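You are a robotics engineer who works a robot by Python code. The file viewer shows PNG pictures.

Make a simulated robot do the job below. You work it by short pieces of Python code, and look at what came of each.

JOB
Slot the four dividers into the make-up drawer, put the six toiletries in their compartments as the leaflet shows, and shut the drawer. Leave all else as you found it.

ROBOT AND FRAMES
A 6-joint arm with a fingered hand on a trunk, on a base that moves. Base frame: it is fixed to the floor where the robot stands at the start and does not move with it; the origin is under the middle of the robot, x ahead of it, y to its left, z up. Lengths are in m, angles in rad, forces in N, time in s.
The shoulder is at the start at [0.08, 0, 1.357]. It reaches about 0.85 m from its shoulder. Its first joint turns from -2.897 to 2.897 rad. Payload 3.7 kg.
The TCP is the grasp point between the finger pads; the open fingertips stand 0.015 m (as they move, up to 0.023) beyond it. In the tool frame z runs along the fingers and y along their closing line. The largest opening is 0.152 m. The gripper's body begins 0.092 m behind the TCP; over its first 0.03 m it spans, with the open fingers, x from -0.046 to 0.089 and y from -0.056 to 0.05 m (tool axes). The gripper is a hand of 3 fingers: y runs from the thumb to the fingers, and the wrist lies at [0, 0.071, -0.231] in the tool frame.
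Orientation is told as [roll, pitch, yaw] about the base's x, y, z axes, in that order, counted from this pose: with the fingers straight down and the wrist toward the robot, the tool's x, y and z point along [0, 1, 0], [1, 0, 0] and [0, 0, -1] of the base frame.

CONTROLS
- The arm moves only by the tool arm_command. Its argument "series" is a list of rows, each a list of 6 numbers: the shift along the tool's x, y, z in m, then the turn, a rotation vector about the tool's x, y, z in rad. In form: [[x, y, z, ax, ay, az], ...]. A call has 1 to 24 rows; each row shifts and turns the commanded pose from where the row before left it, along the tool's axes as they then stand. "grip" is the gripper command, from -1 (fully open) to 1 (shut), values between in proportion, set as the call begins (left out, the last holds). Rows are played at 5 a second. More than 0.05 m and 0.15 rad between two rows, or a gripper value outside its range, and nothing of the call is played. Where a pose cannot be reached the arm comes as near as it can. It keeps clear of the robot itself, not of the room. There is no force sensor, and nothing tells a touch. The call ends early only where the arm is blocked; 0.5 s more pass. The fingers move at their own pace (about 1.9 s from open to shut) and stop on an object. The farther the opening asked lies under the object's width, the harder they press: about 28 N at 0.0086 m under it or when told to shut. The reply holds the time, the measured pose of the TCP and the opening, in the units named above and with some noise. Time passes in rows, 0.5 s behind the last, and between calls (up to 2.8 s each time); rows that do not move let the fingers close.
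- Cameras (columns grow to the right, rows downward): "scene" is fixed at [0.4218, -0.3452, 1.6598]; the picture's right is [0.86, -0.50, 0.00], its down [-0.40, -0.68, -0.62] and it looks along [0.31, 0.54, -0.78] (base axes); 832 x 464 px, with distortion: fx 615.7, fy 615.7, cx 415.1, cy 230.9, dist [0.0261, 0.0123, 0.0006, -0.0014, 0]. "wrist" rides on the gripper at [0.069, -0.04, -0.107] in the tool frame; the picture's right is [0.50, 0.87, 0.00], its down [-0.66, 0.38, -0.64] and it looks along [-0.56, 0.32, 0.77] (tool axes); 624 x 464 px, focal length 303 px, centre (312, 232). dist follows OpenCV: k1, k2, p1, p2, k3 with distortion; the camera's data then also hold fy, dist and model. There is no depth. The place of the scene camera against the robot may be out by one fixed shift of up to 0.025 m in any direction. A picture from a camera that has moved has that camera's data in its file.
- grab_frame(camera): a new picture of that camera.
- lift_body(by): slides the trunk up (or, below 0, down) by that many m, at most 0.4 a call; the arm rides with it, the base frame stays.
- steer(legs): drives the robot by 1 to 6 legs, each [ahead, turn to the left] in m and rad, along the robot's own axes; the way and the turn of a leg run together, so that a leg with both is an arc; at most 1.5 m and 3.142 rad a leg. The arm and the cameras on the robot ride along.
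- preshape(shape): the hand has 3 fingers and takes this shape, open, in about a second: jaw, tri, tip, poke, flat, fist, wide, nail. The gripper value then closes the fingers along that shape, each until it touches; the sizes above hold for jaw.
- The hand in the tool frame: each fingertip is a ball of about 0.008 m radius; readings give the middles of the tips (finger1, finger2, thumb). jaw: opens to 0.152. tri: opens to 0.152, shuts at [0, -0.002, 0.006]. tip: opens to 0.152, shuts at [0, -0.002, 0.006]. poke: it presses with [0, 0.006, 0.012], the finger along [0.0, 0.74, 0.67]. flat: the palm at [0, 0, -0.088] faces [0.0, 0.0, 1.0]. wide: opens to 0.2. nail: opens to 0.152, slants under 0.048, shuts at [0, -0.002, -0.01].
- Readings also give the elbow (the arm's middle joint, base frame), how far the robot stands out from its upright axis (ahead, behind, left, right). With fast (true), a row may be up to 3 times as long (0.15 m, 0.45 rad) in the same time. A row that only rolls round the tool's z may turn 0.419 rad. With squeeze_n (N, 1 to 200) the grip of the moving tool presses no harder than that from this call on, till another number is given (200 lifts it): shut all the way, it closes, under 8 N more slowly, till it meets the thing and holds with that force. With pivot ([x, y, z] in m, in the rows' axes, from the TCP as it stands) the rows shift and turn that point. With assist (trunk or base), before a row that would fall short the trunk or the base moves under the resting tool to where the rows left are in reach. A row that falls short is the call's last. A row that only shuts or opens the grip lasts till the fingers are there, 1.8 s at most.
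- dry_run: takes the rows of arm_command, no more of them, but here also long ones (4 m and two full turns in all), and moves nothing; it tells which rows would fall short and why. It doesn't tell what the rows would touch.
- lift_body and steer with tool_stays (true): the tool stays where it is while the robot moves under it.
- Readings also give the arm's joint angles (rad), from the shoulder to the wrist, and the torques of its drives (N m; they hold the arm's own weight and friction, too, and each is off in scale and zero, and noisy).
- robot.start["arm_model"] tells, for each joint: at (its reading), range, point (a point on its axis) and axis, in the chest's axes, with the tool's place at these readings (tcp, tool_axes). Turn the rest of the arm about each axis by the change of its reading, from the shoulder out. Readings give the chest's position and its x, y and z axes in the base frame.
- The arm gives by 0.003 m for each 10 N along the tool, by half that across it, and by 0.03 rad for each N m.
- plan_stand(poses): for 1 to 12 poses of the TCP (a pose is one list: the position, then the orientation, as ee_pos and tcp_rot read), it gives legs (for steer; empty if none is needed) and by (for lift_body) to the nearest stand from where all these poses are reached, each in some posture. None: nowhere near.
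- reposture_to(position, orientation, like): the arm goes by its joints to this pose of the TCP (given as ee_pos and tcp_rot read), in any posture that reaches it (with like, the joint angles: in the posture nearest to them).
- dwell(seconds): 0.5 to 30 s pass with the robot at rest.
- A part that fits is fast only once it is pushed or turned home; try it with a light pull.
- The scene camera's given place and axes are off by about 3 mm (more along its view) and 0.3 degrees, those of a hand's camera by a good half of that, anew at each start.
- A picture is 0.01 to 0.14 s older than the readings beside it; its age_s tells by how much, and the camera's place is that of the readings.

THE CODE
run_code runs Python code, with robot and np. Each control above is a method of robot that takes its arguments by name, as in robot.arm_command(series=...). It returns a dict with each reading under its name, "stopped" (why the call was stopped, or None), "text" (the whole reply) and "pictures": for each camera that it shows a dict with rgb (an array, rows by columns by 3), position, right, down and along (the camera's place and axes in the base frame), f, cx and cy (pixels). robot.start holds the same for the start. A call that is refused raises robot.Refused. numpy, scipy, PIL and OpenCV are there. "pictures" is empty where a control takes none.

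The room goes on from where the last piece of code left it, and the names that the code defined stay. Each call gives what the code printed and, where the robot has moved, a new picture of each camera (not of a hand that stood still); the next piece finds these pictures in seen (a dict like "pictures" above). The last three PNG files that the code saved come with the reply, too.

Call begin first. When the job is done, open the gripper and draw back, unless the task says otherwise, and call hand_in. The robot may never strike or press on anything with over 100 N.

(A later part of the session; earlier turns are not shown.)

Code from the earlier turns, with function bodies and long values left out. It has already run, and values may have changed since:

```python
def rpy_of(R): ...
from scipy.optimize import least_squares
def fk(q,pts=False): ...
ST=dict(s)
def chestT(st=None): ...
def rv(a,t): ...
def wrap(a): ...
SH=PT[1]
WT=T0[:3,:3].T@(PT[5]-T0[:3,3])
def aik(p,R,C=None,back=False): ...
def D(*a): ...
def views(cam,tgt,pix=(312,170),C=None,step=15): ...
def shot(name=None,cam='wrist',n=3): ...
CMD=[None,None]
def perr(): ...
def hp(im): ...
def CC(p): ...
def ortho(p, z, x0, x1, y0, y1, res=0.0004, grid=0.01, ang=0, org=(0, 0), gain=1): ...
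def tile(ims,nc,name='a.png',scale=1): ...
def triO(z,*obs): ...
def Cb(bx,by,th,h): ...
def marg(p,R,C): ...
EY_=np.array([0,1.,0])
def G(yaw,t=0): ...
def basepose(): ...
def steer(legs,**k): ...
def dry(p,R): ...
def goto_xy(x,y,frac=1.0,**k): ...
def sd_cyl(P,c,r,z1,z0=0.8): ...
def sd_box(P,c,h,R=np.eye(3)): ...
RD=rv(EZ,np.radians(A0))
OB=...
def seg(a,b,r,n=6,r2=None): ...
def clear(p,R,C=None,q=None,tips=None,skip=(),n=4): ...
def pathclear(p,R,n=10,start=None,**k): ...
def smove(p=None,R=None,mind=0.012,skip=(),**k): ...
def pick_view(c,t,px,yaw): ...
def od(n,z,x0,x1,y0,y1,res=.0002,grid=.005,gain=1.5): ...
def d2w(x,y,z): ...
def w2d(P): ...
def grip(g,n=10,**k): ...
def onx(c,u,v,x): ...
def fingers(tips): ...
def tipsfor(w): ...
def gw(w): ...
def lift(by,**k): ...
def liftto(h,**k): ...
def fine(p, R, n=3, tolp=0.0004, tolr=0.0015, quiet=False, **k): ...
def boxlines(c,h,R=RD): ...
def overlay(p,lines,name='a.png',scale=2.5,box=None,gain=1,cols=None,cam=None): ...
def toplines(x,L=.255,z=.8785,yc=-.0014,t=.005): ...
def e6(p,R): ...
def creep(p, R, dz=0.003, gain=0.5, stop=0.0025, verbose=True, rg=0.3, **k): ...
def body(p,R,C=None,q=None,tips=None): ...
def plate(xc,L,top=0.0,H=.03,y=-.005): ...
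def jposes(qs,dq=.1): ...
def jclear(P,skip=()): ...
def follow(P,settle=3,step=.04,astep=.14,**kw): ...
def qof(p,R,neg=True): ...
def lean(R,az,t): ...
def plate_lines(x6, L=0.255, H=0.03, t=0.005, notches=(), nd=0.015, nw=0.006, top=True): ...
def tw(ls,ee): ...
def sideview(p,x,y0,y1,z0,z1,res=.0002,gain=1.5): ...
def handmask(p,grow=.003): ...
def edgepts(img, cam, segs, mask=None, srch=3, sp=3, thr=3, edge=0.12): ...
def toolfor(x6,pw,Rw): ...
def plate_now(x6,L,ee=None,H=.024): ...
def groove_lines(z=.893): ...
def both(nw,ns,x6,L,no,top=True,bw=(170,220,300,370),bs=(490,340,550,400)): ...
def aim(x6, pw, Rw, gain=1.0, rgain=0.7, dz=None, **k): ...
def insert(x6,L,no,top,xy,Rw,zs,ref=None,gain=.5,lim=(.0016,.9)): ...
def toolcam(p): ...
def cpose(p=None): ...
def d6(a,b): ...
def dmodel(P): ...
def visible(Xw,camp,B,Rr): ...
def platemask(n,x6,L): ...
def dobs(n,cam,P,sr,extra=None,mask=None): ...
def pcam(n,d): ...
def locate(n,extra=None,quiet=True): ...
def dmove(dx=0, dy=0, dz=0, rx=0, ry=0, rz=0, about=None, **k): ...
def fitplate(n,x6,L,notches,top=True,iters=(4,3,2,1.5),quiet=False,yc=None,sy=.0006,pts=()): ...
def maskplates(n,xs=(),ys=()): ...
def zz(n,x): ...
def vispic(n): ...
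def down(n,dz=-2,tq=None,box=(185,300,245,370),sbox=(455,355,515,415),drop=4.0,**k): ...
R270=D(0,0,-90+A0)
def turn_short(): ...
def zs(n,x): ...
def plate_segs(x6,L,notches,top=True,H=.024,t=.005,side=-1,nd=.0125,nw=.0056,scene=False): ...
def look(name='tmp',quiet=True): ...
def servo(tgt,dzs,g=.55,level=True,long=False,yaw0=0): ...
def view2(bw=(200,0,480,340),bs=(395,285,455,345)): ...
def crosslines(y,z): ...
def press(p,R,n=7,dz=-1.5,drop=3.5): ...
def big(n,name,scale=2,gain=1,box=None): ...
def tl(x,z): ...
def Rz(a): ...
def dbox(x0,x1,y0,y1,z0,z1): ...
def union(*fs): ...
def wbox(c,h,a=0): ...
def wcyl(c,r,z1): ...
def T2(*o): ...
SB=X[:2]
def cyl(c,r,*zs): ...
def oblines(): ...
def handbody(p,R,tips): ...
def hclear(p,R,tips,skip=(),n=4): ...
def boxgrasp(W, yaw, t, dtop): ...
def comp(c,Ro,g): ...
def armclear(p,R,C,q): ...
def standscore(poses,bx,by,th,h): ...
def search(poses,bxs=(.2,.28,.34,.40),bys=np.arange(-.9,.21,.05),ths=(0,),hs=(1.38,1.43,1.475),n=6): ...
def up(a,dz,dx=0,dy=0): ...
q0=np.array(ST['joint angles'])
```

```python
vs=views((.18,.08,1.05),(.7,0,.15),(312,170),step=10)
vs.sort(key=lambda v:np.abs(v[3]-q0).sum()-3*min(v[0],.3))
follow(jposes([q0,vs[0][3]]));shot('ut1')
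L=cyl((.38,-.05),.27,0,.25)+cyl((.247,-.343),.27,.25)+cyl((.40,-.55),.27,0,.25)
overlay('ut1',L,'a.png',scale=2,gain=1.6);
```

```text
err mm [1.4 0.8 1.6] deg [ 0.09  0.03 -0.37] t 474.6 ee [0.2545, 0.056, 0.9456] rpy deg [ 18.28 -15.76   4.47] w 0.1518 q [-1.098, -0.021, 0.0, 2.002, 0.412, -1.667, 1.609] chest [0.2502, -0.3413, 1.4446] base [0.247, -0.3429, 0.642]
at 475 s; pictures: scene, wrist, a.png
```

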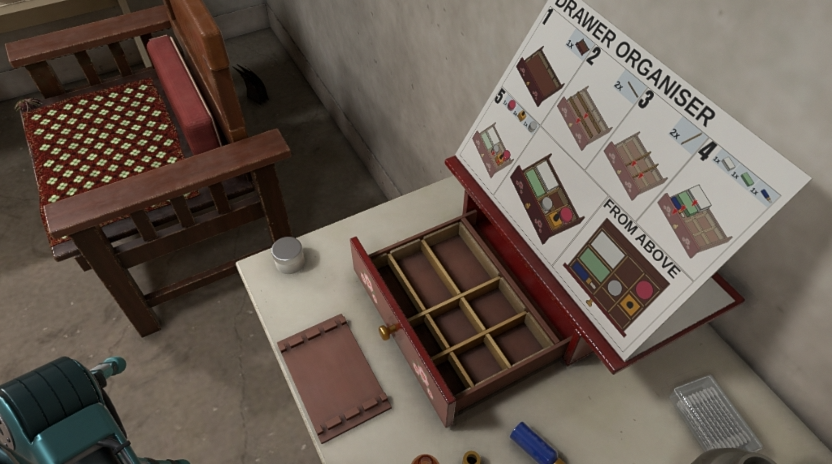

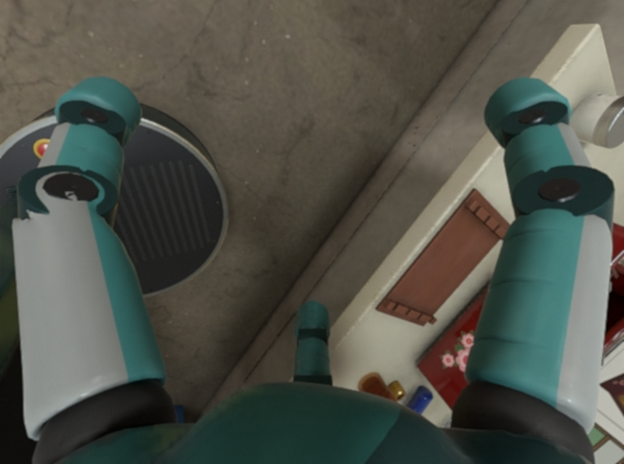

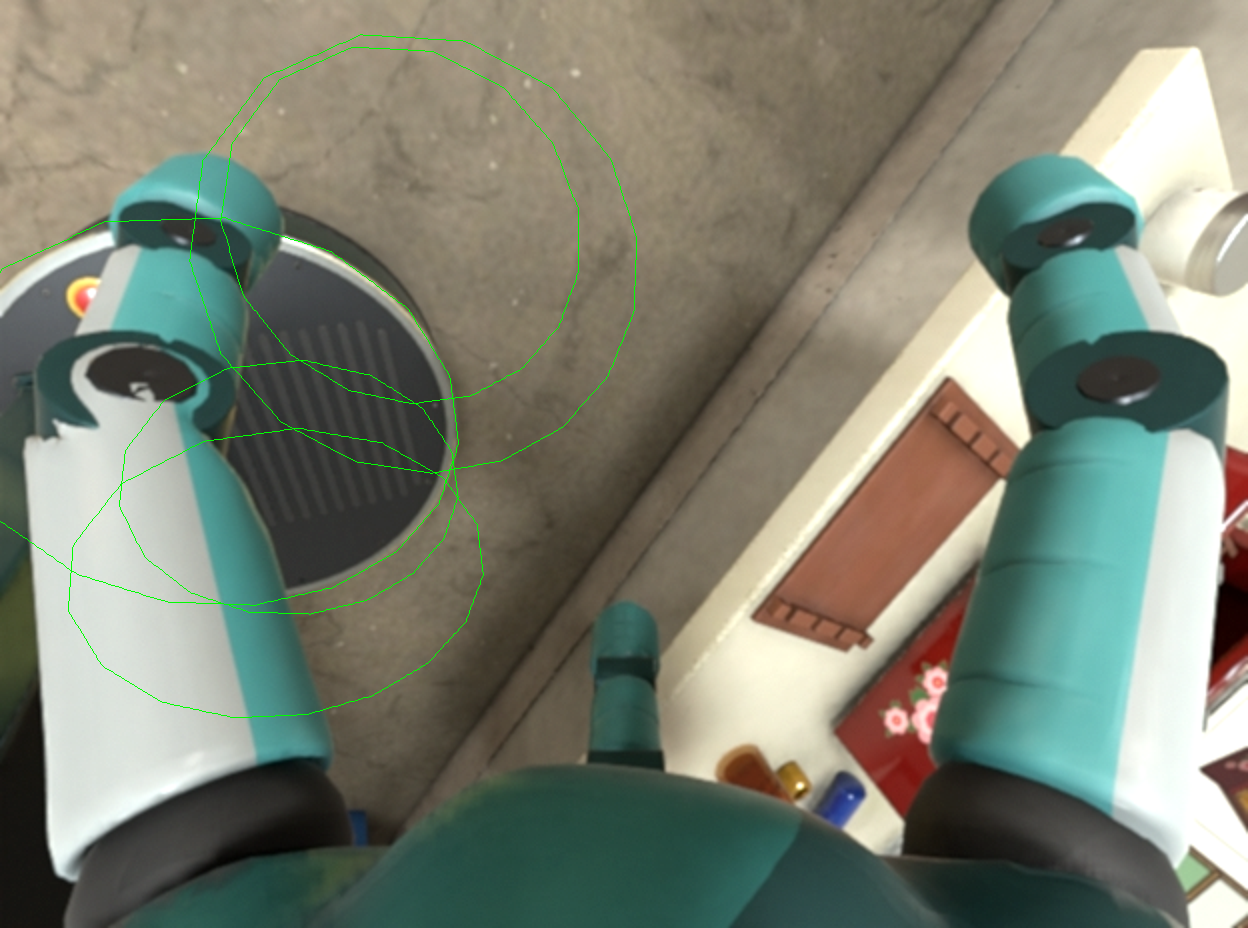

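```python
def simlegs(legs,b=None,q=None,h=None,n=8,tips=None):
    b=np.array(basepose() if b is None else b,float);q=np.array(ST['joint angles']) if q is None else q;h=ST['chest position'][2] if h is None else h
    res={};F=fk(q)
    col=np.array([[x,y,.83] for x in(-.05,-.13,-.22) for y in(-.11,0,.11)])
    for a,t in legs:
        for i in range(n):
            b[2]+=t/n/2;b[:2]+=a/n*np.array([np.cos(b[2]),np.sin(b[2])]);b[2]+=t/n/2
            C=Cb(*b,h);T=C@F
            for d,x,o in clear(T[:3,3],T[:3,:3],C,q,tips): res[(x,o)]=min(d,res.get((x,o),9))
            d=OB['table'](col@C[:3,:3].T+[b[0],b[1],0]).min();res[('column','table')]=min(round(float(d),3),res.get(('column','table'),9))
    return sorted([(d,)+k for k,d in res.items()])[:4],b
def planlegs(x,y,th,b=None,**k):
    b=basepose() if b is None else b;th=np.radians(th);best=[]
    for back in(0,.08,.16,.24):
      for fwd in(0,.08,.16,.24):
        A=np.array(b[:2])-back*np.array([np.cos(b[2]),np.sin(b[2])]);Bp=np.array([x,y])-fwd*np.array([np.cos(th),np.sin(th)])
        d=np.linalg.norm(Bp-A);a=np.arctan2(*(Bp-A)[::-1])
        for s in(1,-1):
            aa=a if s>0 else wrap(a+np.pi)
            if abs(aa)>np.radians(115): continue
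            legs=[[-back,0],[0,wrap(aa-b[2])],[s*d,0],[0,wrap(th-aa)],[fwd,0]];legs=[l for l in legs if abs(l[0])>.004 or abs(l[1])>.01]
            cost=sum(abs(l[0])+.25*abs(l[1])+.05 for l in legs);best.append((cost,legs))
    best.sort(key=lambda t:t[0]);out=None
    for cost,legs in best:
        c,e=simlegs(legs,b,n=5,**k)
        if out is None or c[0][0]>out[1][0][0]: out=(legs,c)
        if c[0][0]>.045: break
    print(np.round(out[0],3).tolist(),out[1]);return out[0]
def carry(rel=-150,az=0,r=.45,zw=-.085,t=0):
    C=chestT();a=np.degrees(basepose()[2])+az;R=lean(D(0,0,a+rel),a,t)
    w=C[:3,3]+C[:3,:3]@SH+r*np.array([np.cos(np.radians(a)),np.sin(np.radians(a)),0])+[0,0,zw];return w-R@WT,R
def jmove(p,R,mind=.02,go=True,via=(),skip=(),**k):
    q0=np.array(ST['joint angles']);qs=[q0]
    for pp,RR in list(via)+[(p,R)]:
        o=[x for x in aik(pp,RR) if x[0]>0];assert o,'unreachable'
        qs.append(min(o,key=lambda x:np.abs(x[1]-qs[-1]).sum())[1])
    P=jposes(qs);c=jclear(P,skip);tilt=max(np.degrees(np.arccos(-x[1][2,2])) for x in P)
    print('q',qs[-1].round(2),'clear',c[:3],'max tilt %.0f'%tilt)
    if not go: return P
    if c[0][0]<mind: raise Exception('clearance')
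    P[-1]=(np.array(p,float),R,qs[-1]);follow(P,**k)
liftto(1.475)
p,R=carry(-150,az=10);print(p)
jmove(p,R)
legs=planlegs(.40,-.02,-15)
```

```text
t 476.0 ee [0.2542, 0.0547, 0.9765] rpy deg [ 18.28 -15.76   4.47] w 0.1518 q [-1.098, -0.019, 0.0, 2.005, 0.412, -1.672, 1.611] chest [0.2512, -0.3428, 1.4739] base [0.247, -0.3429, 0.642]
[0.6412 0.1004 1.1584]
code125:37: RuntimeWarning: invalid value encountered in arccos
  P=jposes(qs);c=jclear(P,skip);tilt=max(np.degrees(np.arccos(-x[1][2,2])) for x in P)
q [-0.17  0.67  0.    1.68  0.33 -1.72  2.78] clear [(0.136, 'upper', 'flask'), (0.141, 'fore', 'flask'), (0.145, 'fing', 'front')] max tilt 23
err mm [-1.5  2.7 -2.5] deg [-0.01 -0.06  0.28] t 482.1 ee [0.6397, 0.1031, 1.1559] rpy deg [   0.06    0.   -103.13] w 0.1518 q [-0.178, 0.672, 0.0, 1.67, 0.332, -1.707, 2.768] chest [0.2512, -0.3426, 1.4739] base [0.247, -0.3428, 0.642]
[[0.0, 0.5], [0.355, 0.0], [0.0, -1.4]] [(-0.048, 'cam', 'wall'), (-0.035, 'fing', 'wall'), (-0.016, 'column', 'table'), (-0.013, 'fing', 'leaflet')]
at 482 s; pictures: scene, wrist
```

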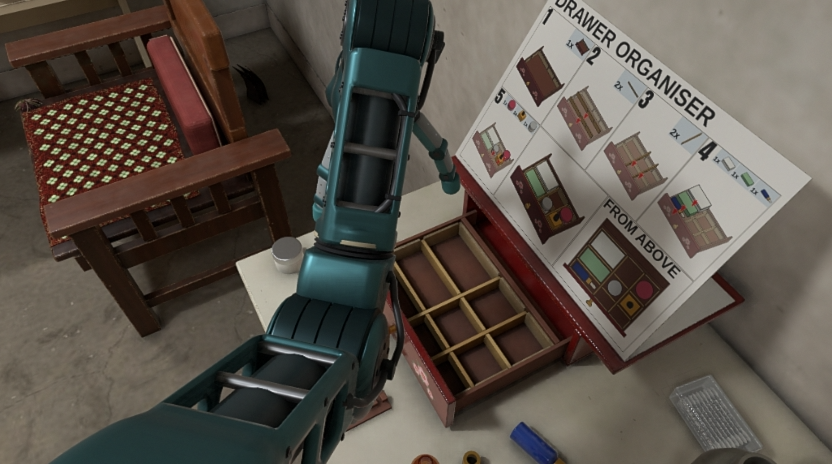

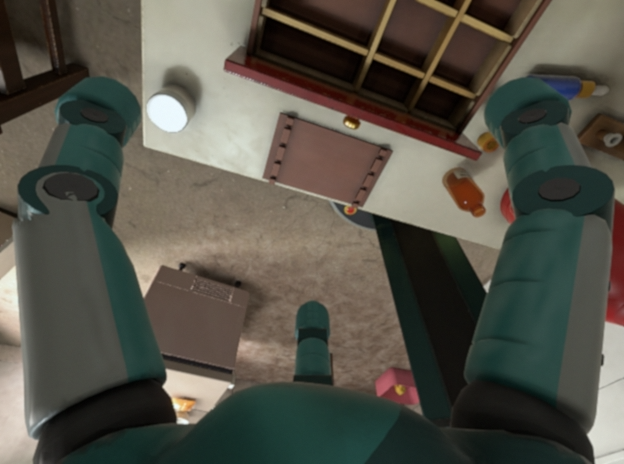

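```python
def simstay(legs,b=None,ee=None,h=None,n=6):
    b=np.array(basepose() if b is None else b,float);h=ST['chest position'][2] if h is None else h;p,R=ee or CMD
    res={};col=np.array([[x,y,.83] for x in(-.05,-.13,-.22) for y in(-.11,0,.11)]);m=9;qp=None;jump=0
    for a,t in legs:
        for i in range(n):
            b[2]+=t/n/2;b[:2]+=a/n*np.array([np.cos(b[2]),np.sin(b[2])]);b[2]+=t/n/2
            C=Cb(*b,h);m=min(m,marg(p,R,C))
            if m<0: return m,'unreachable',b
            q=aik(p,R,C)[0][1]
            if qp is not None: jump=max(jump,np.abs(q-qp).max())
            qp=q;d,o=armclear(p,R,C,q);res[o]=min(round(d,3),res.get(o,9))
            d=OB['table'](col@C[:3,:3].T+[b[0],b[1],0]).min();res['column']=min(round(float(d),3),res.get('column',9))
    return round(m,2),round(jump,2),res,b.round(3)
legs=planlegs(.22,0.0,-8)
c,e=simlegs(legs)
if c[0][0]>.03: steer(legs)
```

```text
[[0.0, 1.023], [0.344, 0.0], [0.0, -1.801]] [(0.058, 'fing', 'leaflet'), (0.067, 'column', 'table'), (0.097, 'cam', 'leaflet'), (0.131, 'cam', 'wall')]
t 491.9 ee [0.8032, 0.0615, 1.1569] rpy deg [   0.06   -0.11 -145.24] w 0.1518 q [-0.178, 0.674, 0.0, 1.669, 0.332, -1.707, 2.768] chest [0.2135, -0.0074, 1.4737] base [0.214, -0.0061, -0.096]
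base [ 0.2135 -0.0074] -5.566356305707414
at 492 s; pictures: scene, wrist
```

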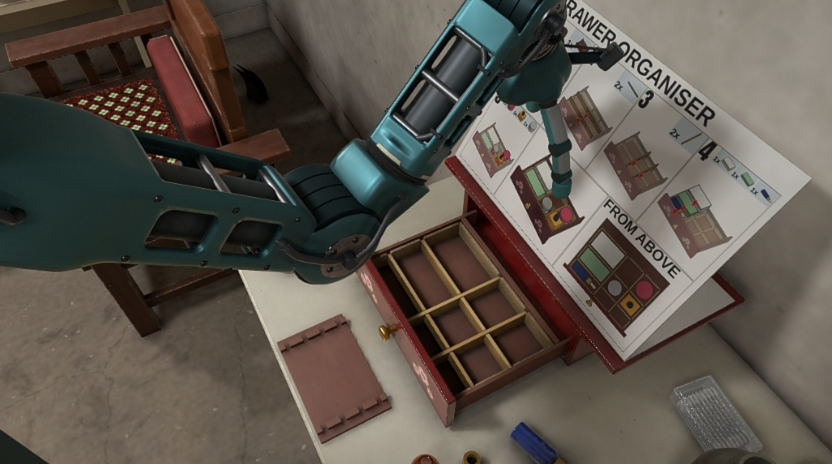

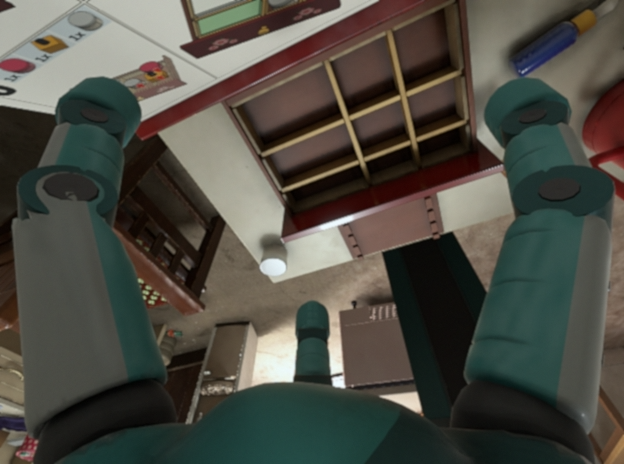

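```python
p,R=np.array([.80,-.12,1.10]),lean(D(0,0,200),0,4)
print(simstay([[.185,0]],ee=(p,R)))
jmove(p,R,go=False);
g=boxgrasp(.057,180,4,.007);a=comp((.935,-.278,.875),Rz(-8.7),g)
for h in (1.40,1.44,1.474): print(h,standscore([a,up(a,.08),up(a,.16)],.398,-.025,-5.6,h))
```

```text
(np.float64(0.17), np.float64(0.13), {'handle': 0.099, 'column': 0.111}, array([ 0.398, -0.025, -0.097]))
q [ 0.2   0.56  0.    1.63  0.41 -1.53  2.61] clear [(0.03, 'fing', 'leaflet'), (0.087, 'cam', 'leaflet'), (0.121, 'fing', 'steel')] max tilt 4
1.4 (np.float64(0.7399815465902506), np.float64(0.18499538664756265), (0.03251537339812963, 'handle'))
1.44 (0.839726306564174, np.float64(0.22115631669685065), (0.03358905226256696, 'steel'))
1.474 (0.839726306564174, np.float64(0.254442289876887), (0.03358905226256696, 'steel'))
at 492 s; pictures: none, as the robot has not moved
```

```python
grip(gw(.105),3)
p=np.array([.79,-.14,1.10]);print(simstay([[.185,0]],ee=(p,R)))
jmove(p,R)
steer([[.185,0]],tool_stays=True)
```

```text
w 0.1056 [[0.0523, 0.0297, 0.0068], [-0.0537, 0.03, 0.0066], [-0.0005, -0.0614, 0.006]]
(np.float64(0.14), np.float64(0.13), {'handle': 0.094, 'column': 0.111}, array([ 0.398, -0.025, -0.097]))
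q [ 0.25  0.55  0.    1.65  0.44 -1.55  2.58] clear [(0.055, 'fing', 'leaflet'), (0.091, 'cam', 'leaflet'), (0.124, 'fing', 'steel')] max tilt 4
err mm [-1.6  2.9 -1.2] deg [-0.05 -0.04  0.21] t 496.4 ee [0.7884, -0.1371, 1.0988] rpy deg [   1.43    3.78 -159.74] w 0.1056 q [0.244, 0.541, 0.0, 1.656, 0.442, -1.552, 2.581] chest [0.2136, -0.0073, 1.4737] base [0.214, -0.0061, -0.096]
t 501.3 ee [0.7923, -0.1365, 1.0983] rpy deg [   1.2     3.55 -159.68] w 0.1056 q [0.414, 0.119, 0.0, 2.36, 0.565, -1.861, 2.613] chest [0.3998, -0.0248, 1.4742] base [0.3994, -0.0234, -0.091]
base [ 0.3998 -0.0248] -5.365095137189247
at 501 s; pictures: scene, wrist
```

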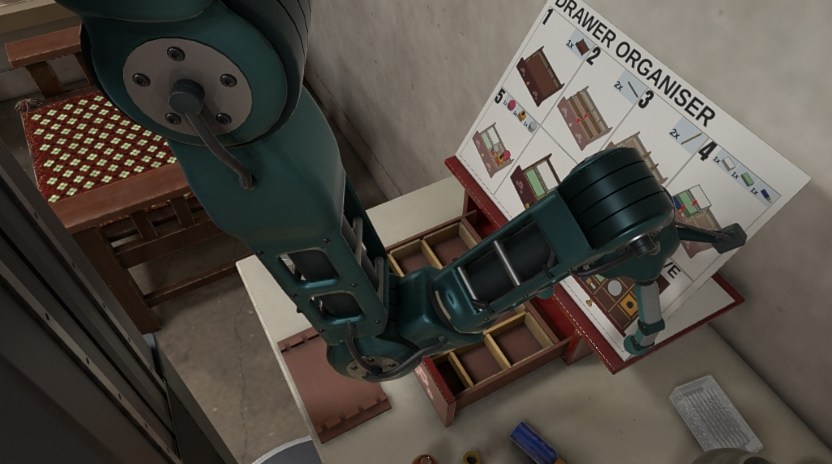

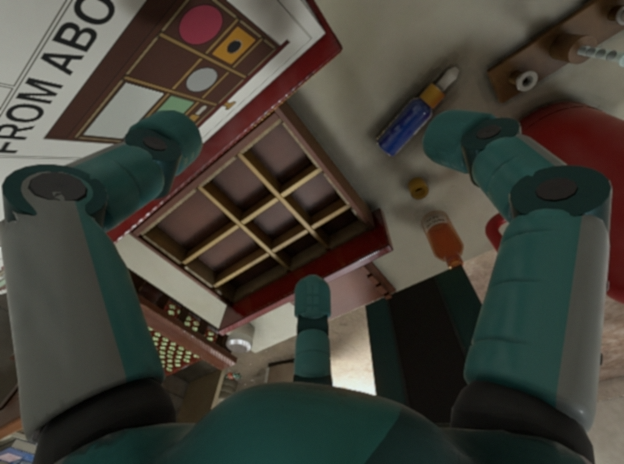

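```python
shot('b0')
via=[(np.array([.82,-.26,1.14]),lean(D(0,0,185),0,4)),(a[0]+[-.01,-.01,.26],a[1])]
P=jmove(a[0]+[0,-.005,.13],a[1],via=via,go=False)
print([round(marg(p,R,chestT()),2) for p,R in via])
for dz in (.2,.13,.09,.05,0): print(dz,clear(a[0]+[0,0,dz],a[1],skip=('swab',)))
```

```text
q [ 0.49  0.41  0.    1.48  0.32 -1.19  2.7 ] clear [(0.022, 'fing', 'steel'), (0.032, 'fing', 'leaflet'), (0.037, 'fing', 'wall')] max tilt 4
[np.float64(0.12), np.float64(0.19)]
0.2 [(0.029, 'fing', 'leaflet'), (0.039, 'fing', 'wall'), (0.044, 'fing', 'steel'), (0.054, 'palm', 'leaflet')]
0.13 [(0.025, 'fing', 'steel'), (0.027, 'fing', 'leaflet'), (0.039, 'fing', 'wall'), (0.043, 'palm', 'leaflet')]
0.09 [(0.023, 'fing', 'steel'), (0.028, 'fing', 'case'), (0.033, 'fing', 'leaflet'), (0.039, 'fing', 'wall')]
0.05 [(0.023, 'fing', 'steel'), (0.026, 'fing', 'case'), (0.037, 'palm', 'steel'), (0.039, 'fing', 'wall')]
0 [(0.006, 'fing', 'table'), (0.021, 'wrist', 'steel'), (0.023, 'fing', 'steel'), (0.033, 'fing', 'case')]
at 501 s; pictures: none, as the robot has not moved
```

```python
jmove(*via[1],via=via[:1],step=.03);shot('b1')
L=cyl(SB,.05,1.025)+cyl(SB,.022,1.068)
overlay('b1',L,'a.png',scale=2,gain=1.3);
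```

```text
q [ 0.51  0.55  0.    1.78  0.31 -1.61  2.82] clear [(0.044, 'fing', 'leaflet'), (0.049, 'fing', 'wall'), (0.051, 'fing', 'steel')] max tilt 4
err mm [-1.9  1.2 -0.6] deg [-0.23  0.02 -0.12] t 504.3 ee [0.9107, -0.2849, 1.13] rpy deg [  0.23   4.01 171.2 ] w 0.106 q [0.511, 0.543, 0.0, 1.787, 0.305, -1.611, 2.817] chest [0.4015, -0.0258, 1.4748] base [0.3993, -0.0234, -0.091]
at 504 s; pictures: scene, wrist, a.png
```

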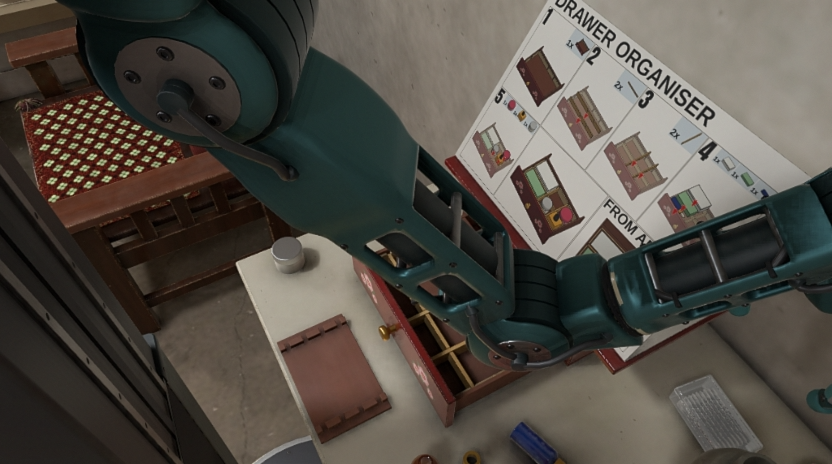

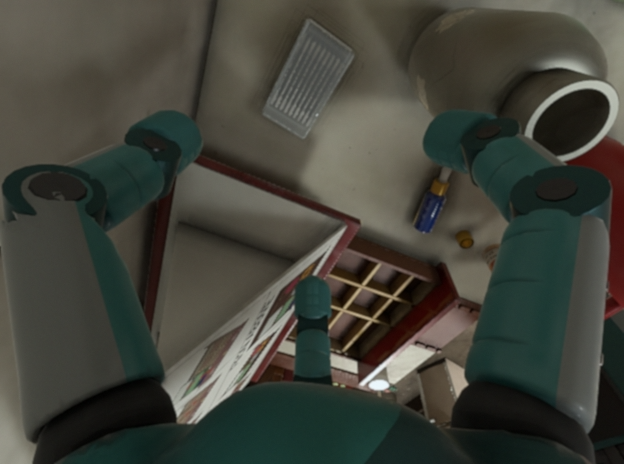

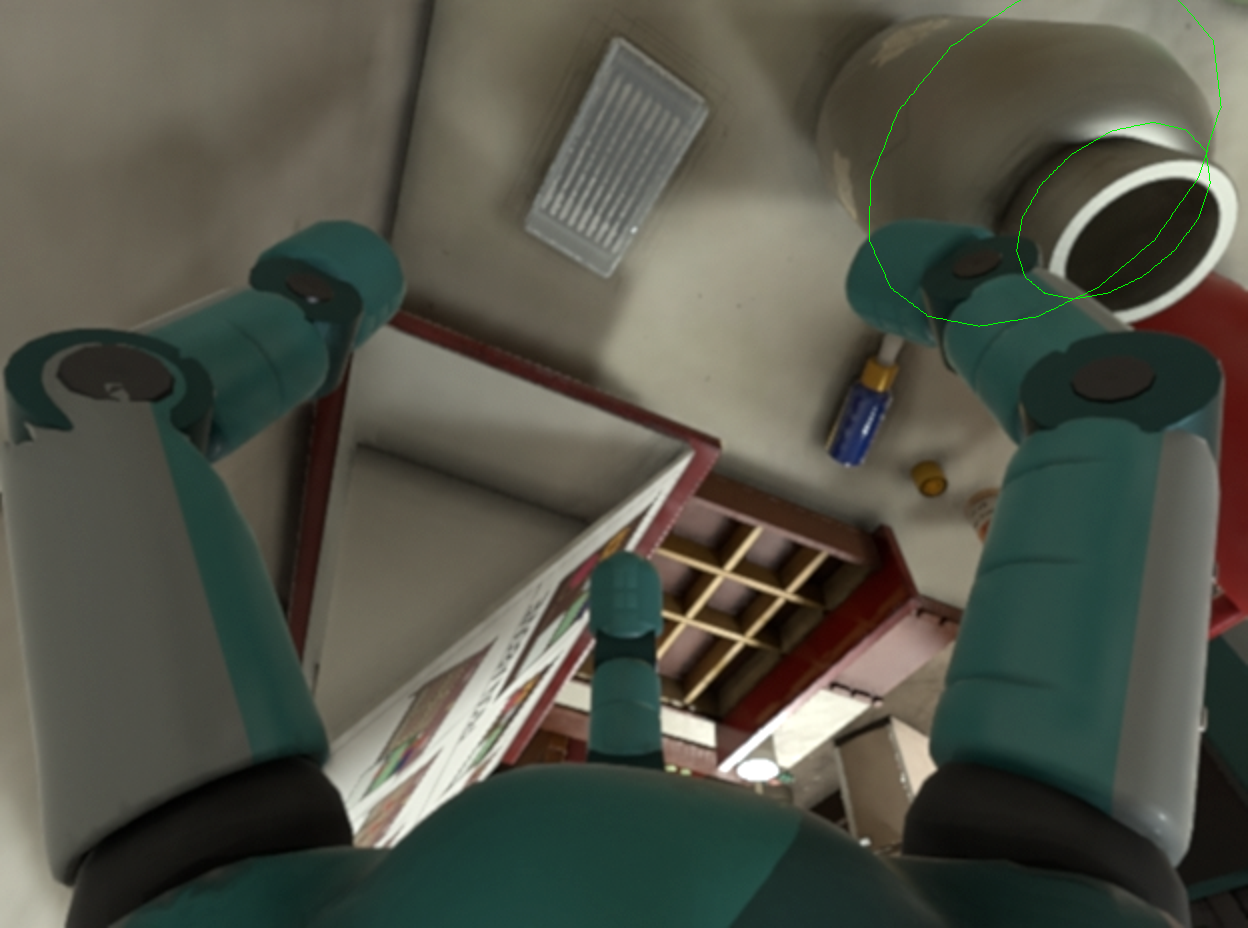

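```python
X,e=T2(('v2',396,457),('v3',601,611),('b1',1141,243));print(X,e)
SB=X[:2];OB['steel']=union(wcyl(SB,.048,1.03),wcyl(SB,.022,X[2]+.003))
overlay('b1',cyl(SB,.046,.87,1.02)+cyl(SB,.02,X[2]),'a.png',scale=1.5,gain=1.3)
smove(a[0]+[0,-.003,.13],a[1],step=.02,mind=.018);shot('b2')
tile([ortho(n,.875,.88,1.0,-.35,-.21,res=.0002,grid=.01,gain=1.4) for n in('b1','b2','s0','v2')],2,'b.png')
```

```text
[ 0.8009 -0.3595  1.0732] [2.4 3.  1.8]
clear [(0.03, 'fing', 'leaflet'), (0.03, 'fing', 'steel')]
err mm [-0.7 -0.   0.6] deg [-0.23  0.02 -0.12] t 506.4 ee [0.9219, -0.2791, 1.0012] rpy deg [  0.23   4.01 171.2 ] w 0.106 q [0.483, 0.407, 0.0, 1.494, 0.309, -1.196, 2.709] chest [0.4011, -0.0258, 1.4748] base [0.3993, -0.0234, -0.091]
at 506 s; pictures: scene, wrist, a.png, b.png
```

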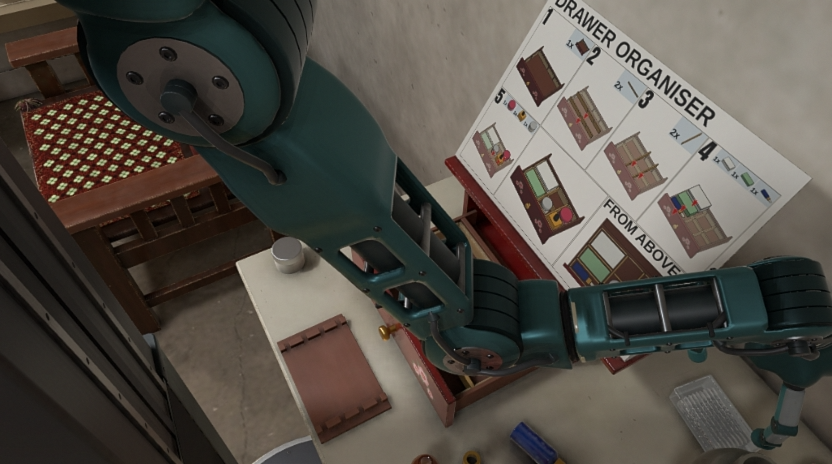

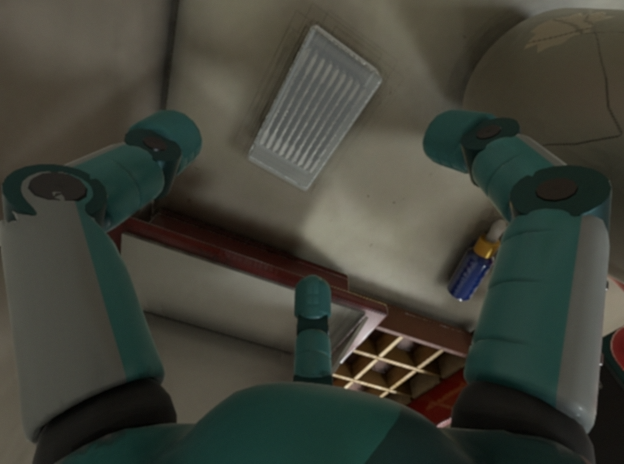

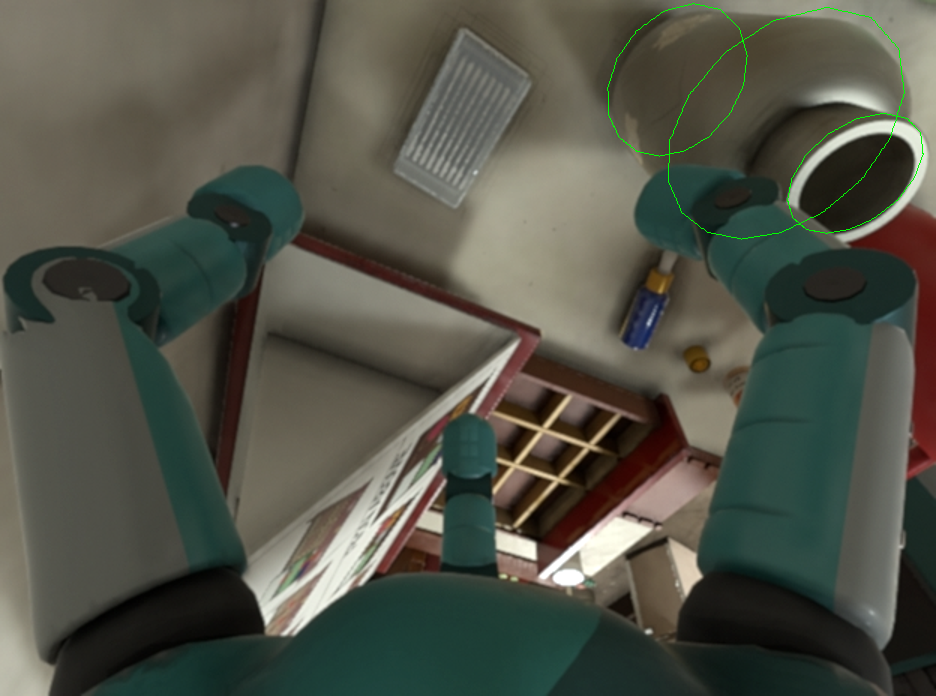

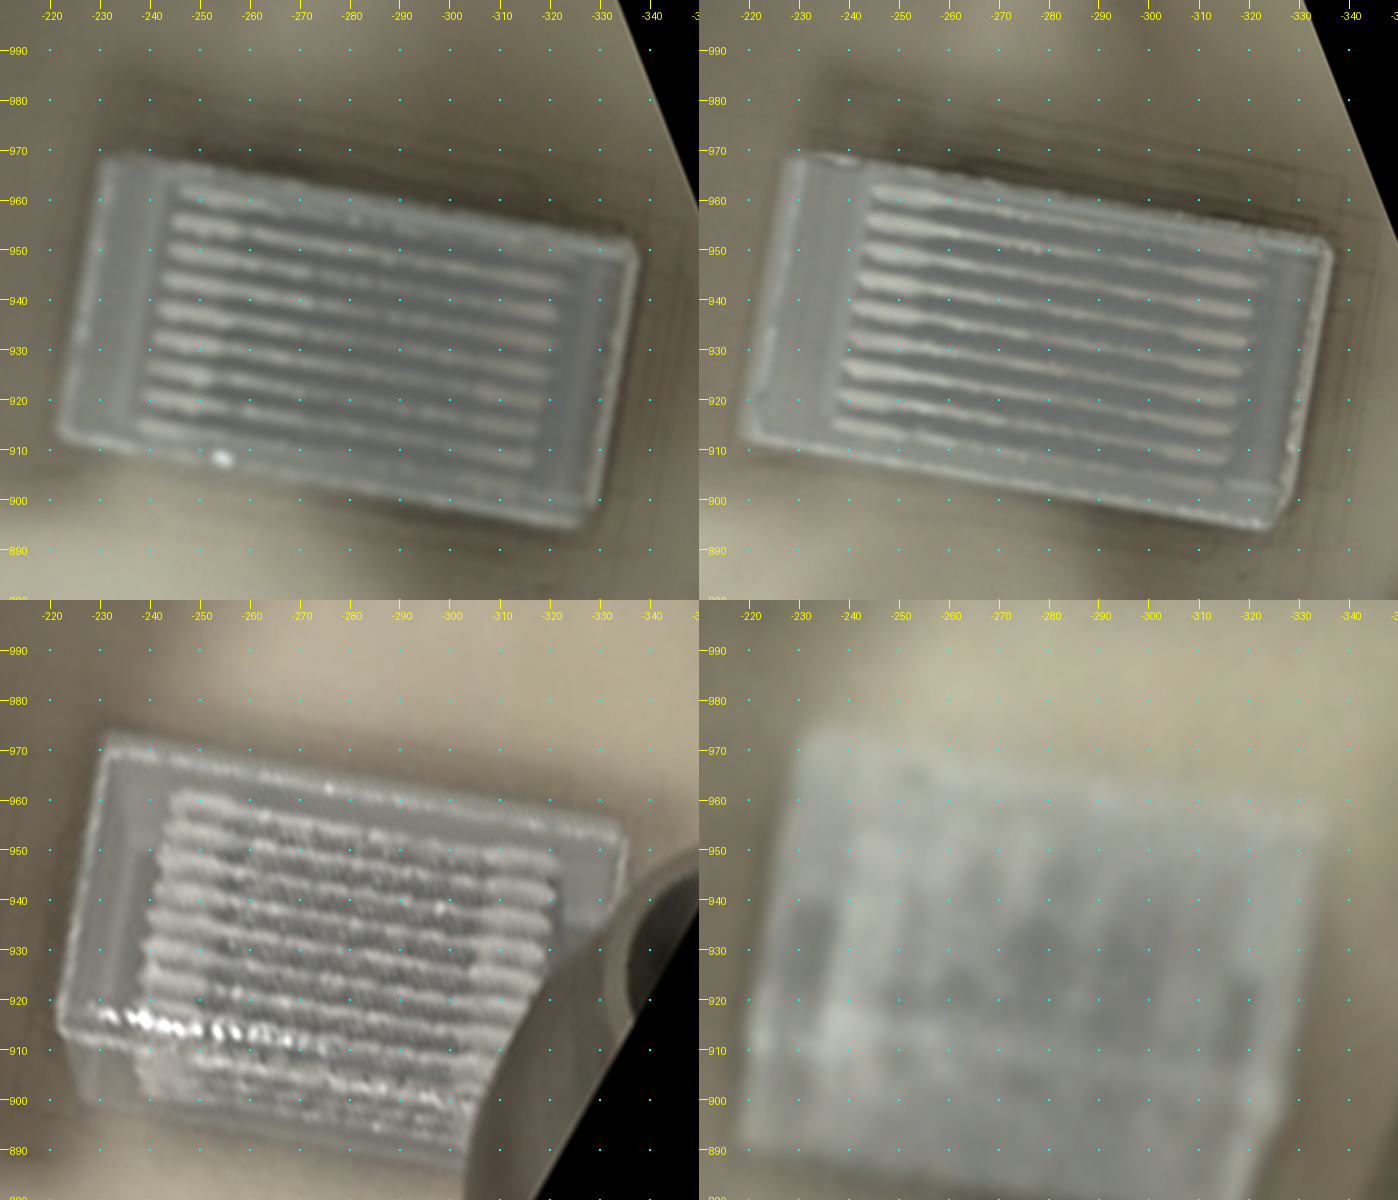

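```python
def fitcorners(obs,x0,z):
    # obs: (view, sx, sy, top?, X, Y) with X,Y read from the rectified picture at height z
    def f(x):
        r=[]
        for n,sx,sy,top,X,Y in obs:
            P=np.array([x[0],x[1],x[5] if top else x[6]])+Rz(x[2])@[sx*x[3]/2,sy*x[4]/2,0];o=CC(n)['position'];Q=o+(P-o)*(z-o[2])/(P[2]-o[2])
            r+=[Q[0]*1000-X,Q[1]*1000-Y]
        return np.array(r)
    s=least_squares(f,x0,x_scale=[1e-3,1e-3,1,1e-3,1e-3,1e-3,1e-3]);print(s.x.round(4),s.fun.round(1));return s.x
obs=[('b2',1,1,1,970,-227.5),('b2',1,-1,1,952,-337),('b2',-1,-1,1,893.5,-327),('b2',-1,1,1,912,-218),
('b1',1,1,1,970,-230),('b1',1,-1,1,952,-338.5),('b1',-1,-1,1,893.5,-328),('b1',-1,1,1,912,-220.5),
('s0',1,1,1,973,-230.5),('s0',1,-1,1,955.5,-336),('s0',-1,1,1,914,-221),('s0',-1,1,0,899,-226),
('v2',1,1,1,975,-230),('v2',1,-1,1,957,-336),('v2',-1,1,0,890,-217.5),('v2',-1,-1,0,873,-317),('v1',-1,-1,0,874,-307),('v1',1,-1,1,959,-340)]
xs=fitcorners(obs,[.932,-.278,-9,.058,.107,.878,.848],.875)
```

```text
[ 0.9324 -0.2788 -9.3693  0.0583  0.1071  0.8795  0.8501] [ 0.4 -0.8  0.6  0.9  0.4  0.6 -0.3 -0.7  0.3  0.9  0.7  2.4  0.9  1.5  0.1  1.  -0.   0.5 -0.1 -0.3  1.1  0.5 -1.5  0.8 -0.4 -1.3  0.  -2.   0.3 -1.   0.7
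 -1.9 -1.9 -1.2 -1.5 -0.1]
at 506 s; pictures: none, as the robot has not moved
```

```python
OB['table']=lambda P:sd_box(P,(.76,-.5,.83),(.31,.815,.02),RD)
IT={}
IT['swab']=dict(c=np.array([xs[0],xs[1],xs[5]]),yaw=xs[2],W=xs[3],L=xs[4],H=.0295)
it=IT['swab'];OB['swab']=wbox(it['c']-[0,0,it['H']/2],(it['W']/2,it['L']/2,it['H']/2),it['yaw'])
def itemlines(c,R,it): return boxlines(np.array(c)-R@[0,0,it['H']/2],(it['W']/2,it['L']/2,it['H']/2),R)
g=boxgrasp(it['W'],180,4,.0075);a=comp(it['c'],Rz(it['yaw']),g);print(a[0],g[2])
grip(gw(.112),3)
print(clear(*a,n=6))
smove(a[0]+[0,0,.035],a[1],step=.015,mind=.012)
shot('b3');overlay('b3',itemlines(it['c'],Rz(it['yaw']),it),'a.png',scale=2,gain=1.5);
```

```text
[ 0.9197 -0.2767  0.8745] 0.08335543985352582
w 0.1111 [[0.0558, 0.0323, 0.0073], [-0.055, 0.0327, 0.0067], [-0.0001, -0.0637, 0.0061]]
[(0.007, 'fing', 'swab'), (0.007, 'fing', 'table'), (0.023, 'wrist', 'steel'), (0.025, 'fing', 'steel'), (0.032, 'fing', 'case'), (0.034, 'fore', 'steel')]
clear [(0.018, 'fing', 'swab'), (0.025, 'fing', 'steel')]
err mm [ 0.8  1.3 -0.2] deg [-0.22  0.08  0.04] t 509.5 ee [0.9205, -0.2754, 0.9093] rpy deg [  0.23   3.95 170.68] w 0.1111 q [0.476, 0.386, 0.0, 1.175, 0.367, -0.869, 2.595] chest [0.4011, -0.0257, 1.4748] base [0.3993, -0.0234, -0.091]
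at 510 s; pictures: scene, wrist, a.png
```

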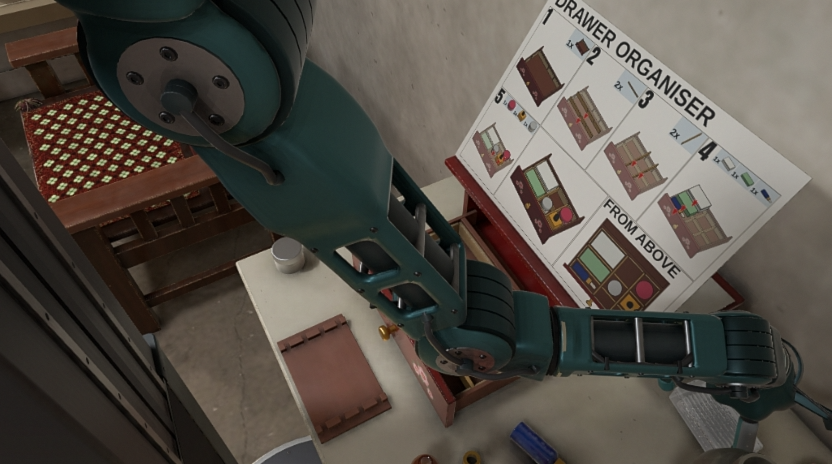

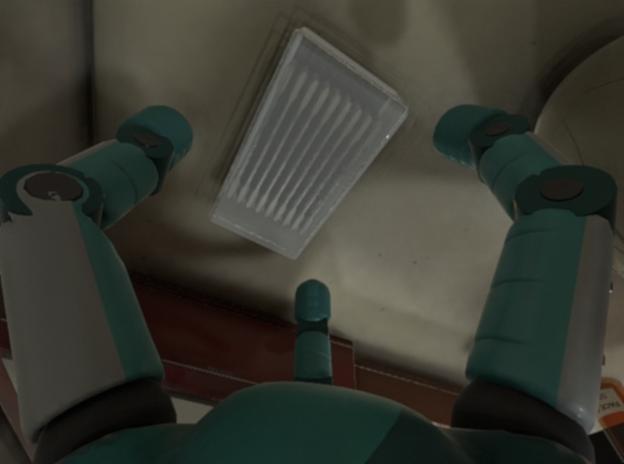

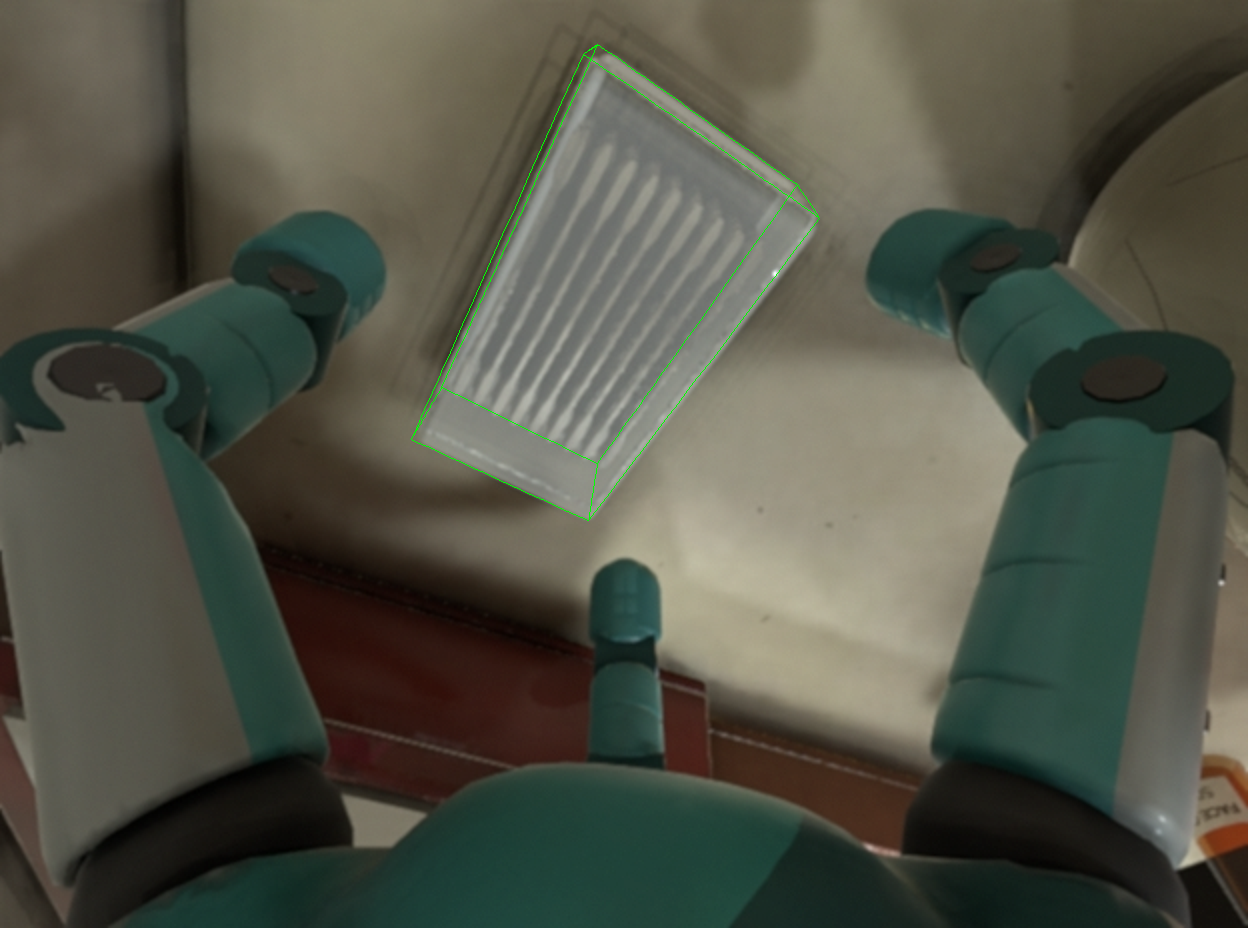

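```python
it['c']=it['c']+[-.0008,0,0];a=comp(it['c'],Rz(it['yaw']),g)
smove(a[0]+[-.0005,-.001,0],a[1],step=.008,mind=.003);print(ST['joint torques'])
shot('b4')
grip(1,8,squeeze_n=15);print(ST['joint torques']);perr()
shot('b5')
tile([overlay(n,itemlines(it['c'],Rz(it['yaw']),it),None,scale=1.4,gain=1.7) for n in('b4','b5')],2,'a.png')
```

```text
clear [(0.007, 'fing', 'table'), (0.008, 'fing', 'swab')]
err mm [-0.8  0.6  1.2] deg [-0.22  0.08  0.04] t 511.2 ee [0.9176, -0.2771, 0.8757] rpy deg [  0.23   3.95 170.68] w 0.1111 q [0.483, 0.408, 0.0, 1.009, 0.424, -0.74, 2.512] chest [0.4011, -0.0257, 1.4748] base [0.3993, -0.0234, -0.091]
[0.96, 12.44, -1.12, 5.41, 0.15, 0.76, 0.05]
w 0.0722 [[0.0311, 0.0178, 0.0059], [-0.0291, 0.0169, 0.0055], [-0.0003, -0.0515, 0.0059]]
[1.16, 13.08, -1.04, 5.29, 0.23, 0.89, -0.01]
err mm [-0.8  0.6  1.1] deg [-0.04  0.11  0.05] t 514.9 ee [0.9176, -0.2771, 0.8756] rpy deg [  0.06   3.9  170.68] w 0.0722 q [0.483, 0.408, 0.0, 1.009, 0.424, -0.74, 2.512] chest [0.4012, -0.0258, 1.4748] base [0.3993, -0.0234, -0.091]
at 515 s; pictures: scene, wrist, a.png
```

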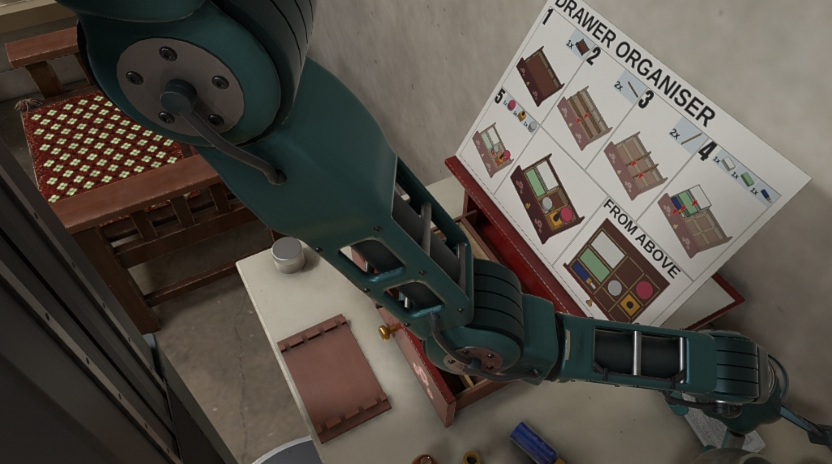

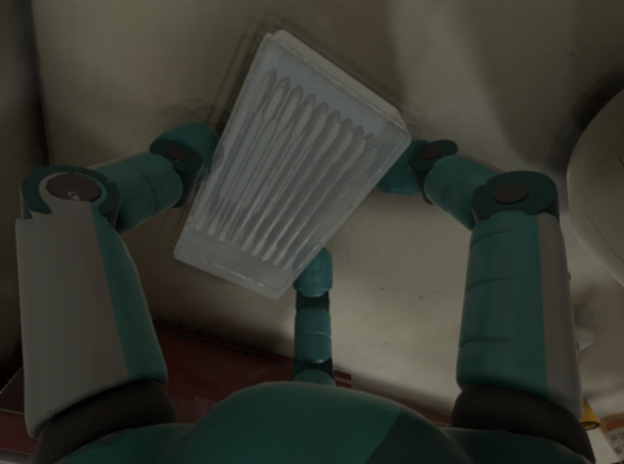

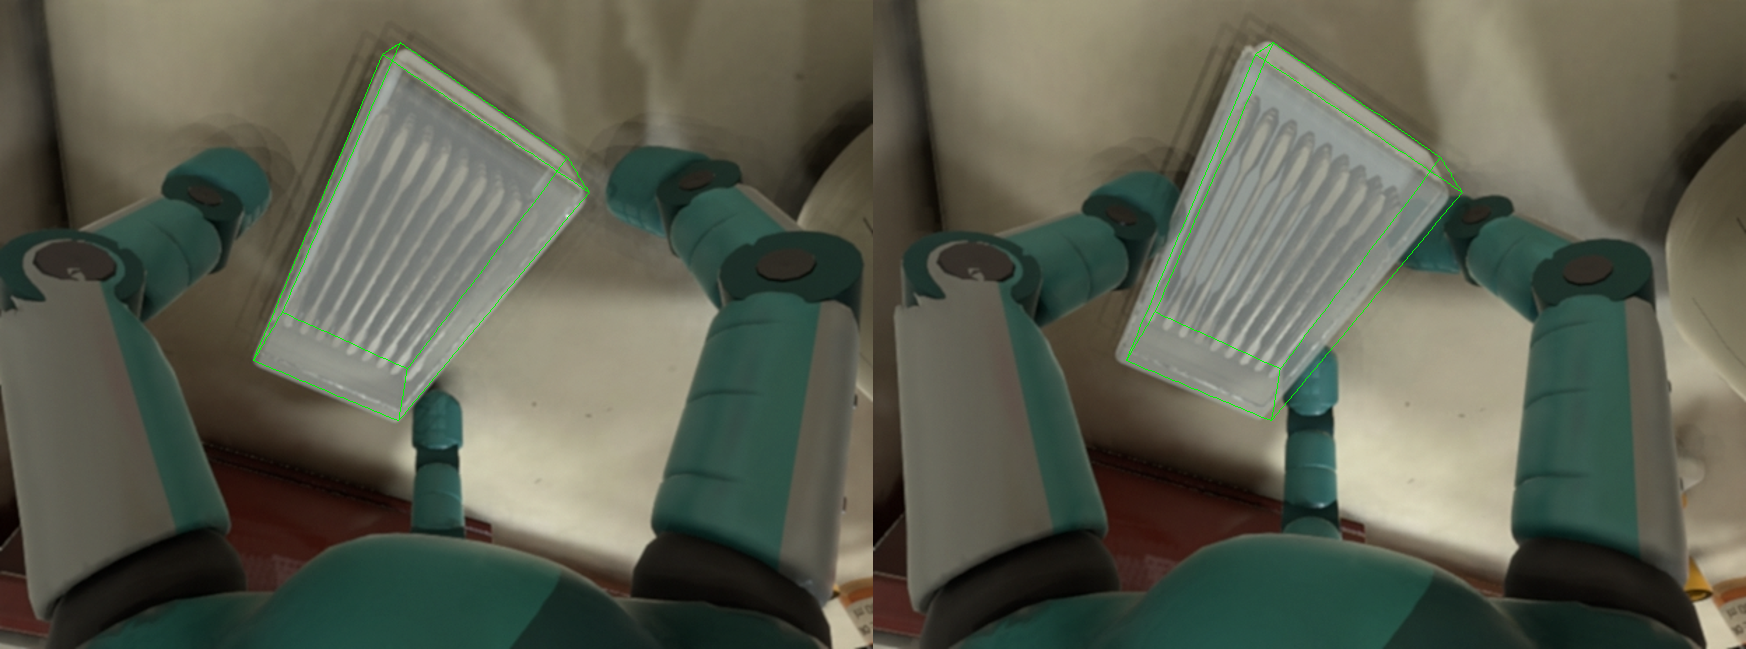

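```python
grip(1,3)
smove(CMD[0]+[0,0,.04],step=.008,mind=.003,skip=('swab',));print(ST['joint torques'],ST['fingertips'])
shot('b6')
tile([overlay(n,[],None,scale=3,gain=1.8,box=(150,10,440,320)) for n in('b5','b6')],2,'a.png')
```

```text
w 0.0722 [[0.0311, 0.0178, 0.0059], [-0.0291, 0.0169, 0.0055], [-0.0003, -0.0515, 0.0059]]
clear [(0.009, 'fing', 'table'), (0.022, 'wrist', 'steel')]
err mm [ 0.1  0.5 -0.5] deg [-0.15  0.13  0.04] t 518.3 ee [0.9185, -0.2772, 0.914] rpy deg [  0.17   3.9  170.68] w 0.0723 q [0.483, 0.382, 0.0, 1.208, 0.363, -0.899, 2.601] chest [0.4013, -0.0258, 1.4748] base [0.3993, -0.0234, -0.091]
[0.97, 13.45, -1.07, 5.37, 0.22, 0.95, 0.03] [[0.0312, 0.0185, 0.0039], [-0.0291, 0.0169, 0.0055], [-0.0003, -0.0515, 0.0059]]
at 518 s; pictures: scene, wrist, a.png
```

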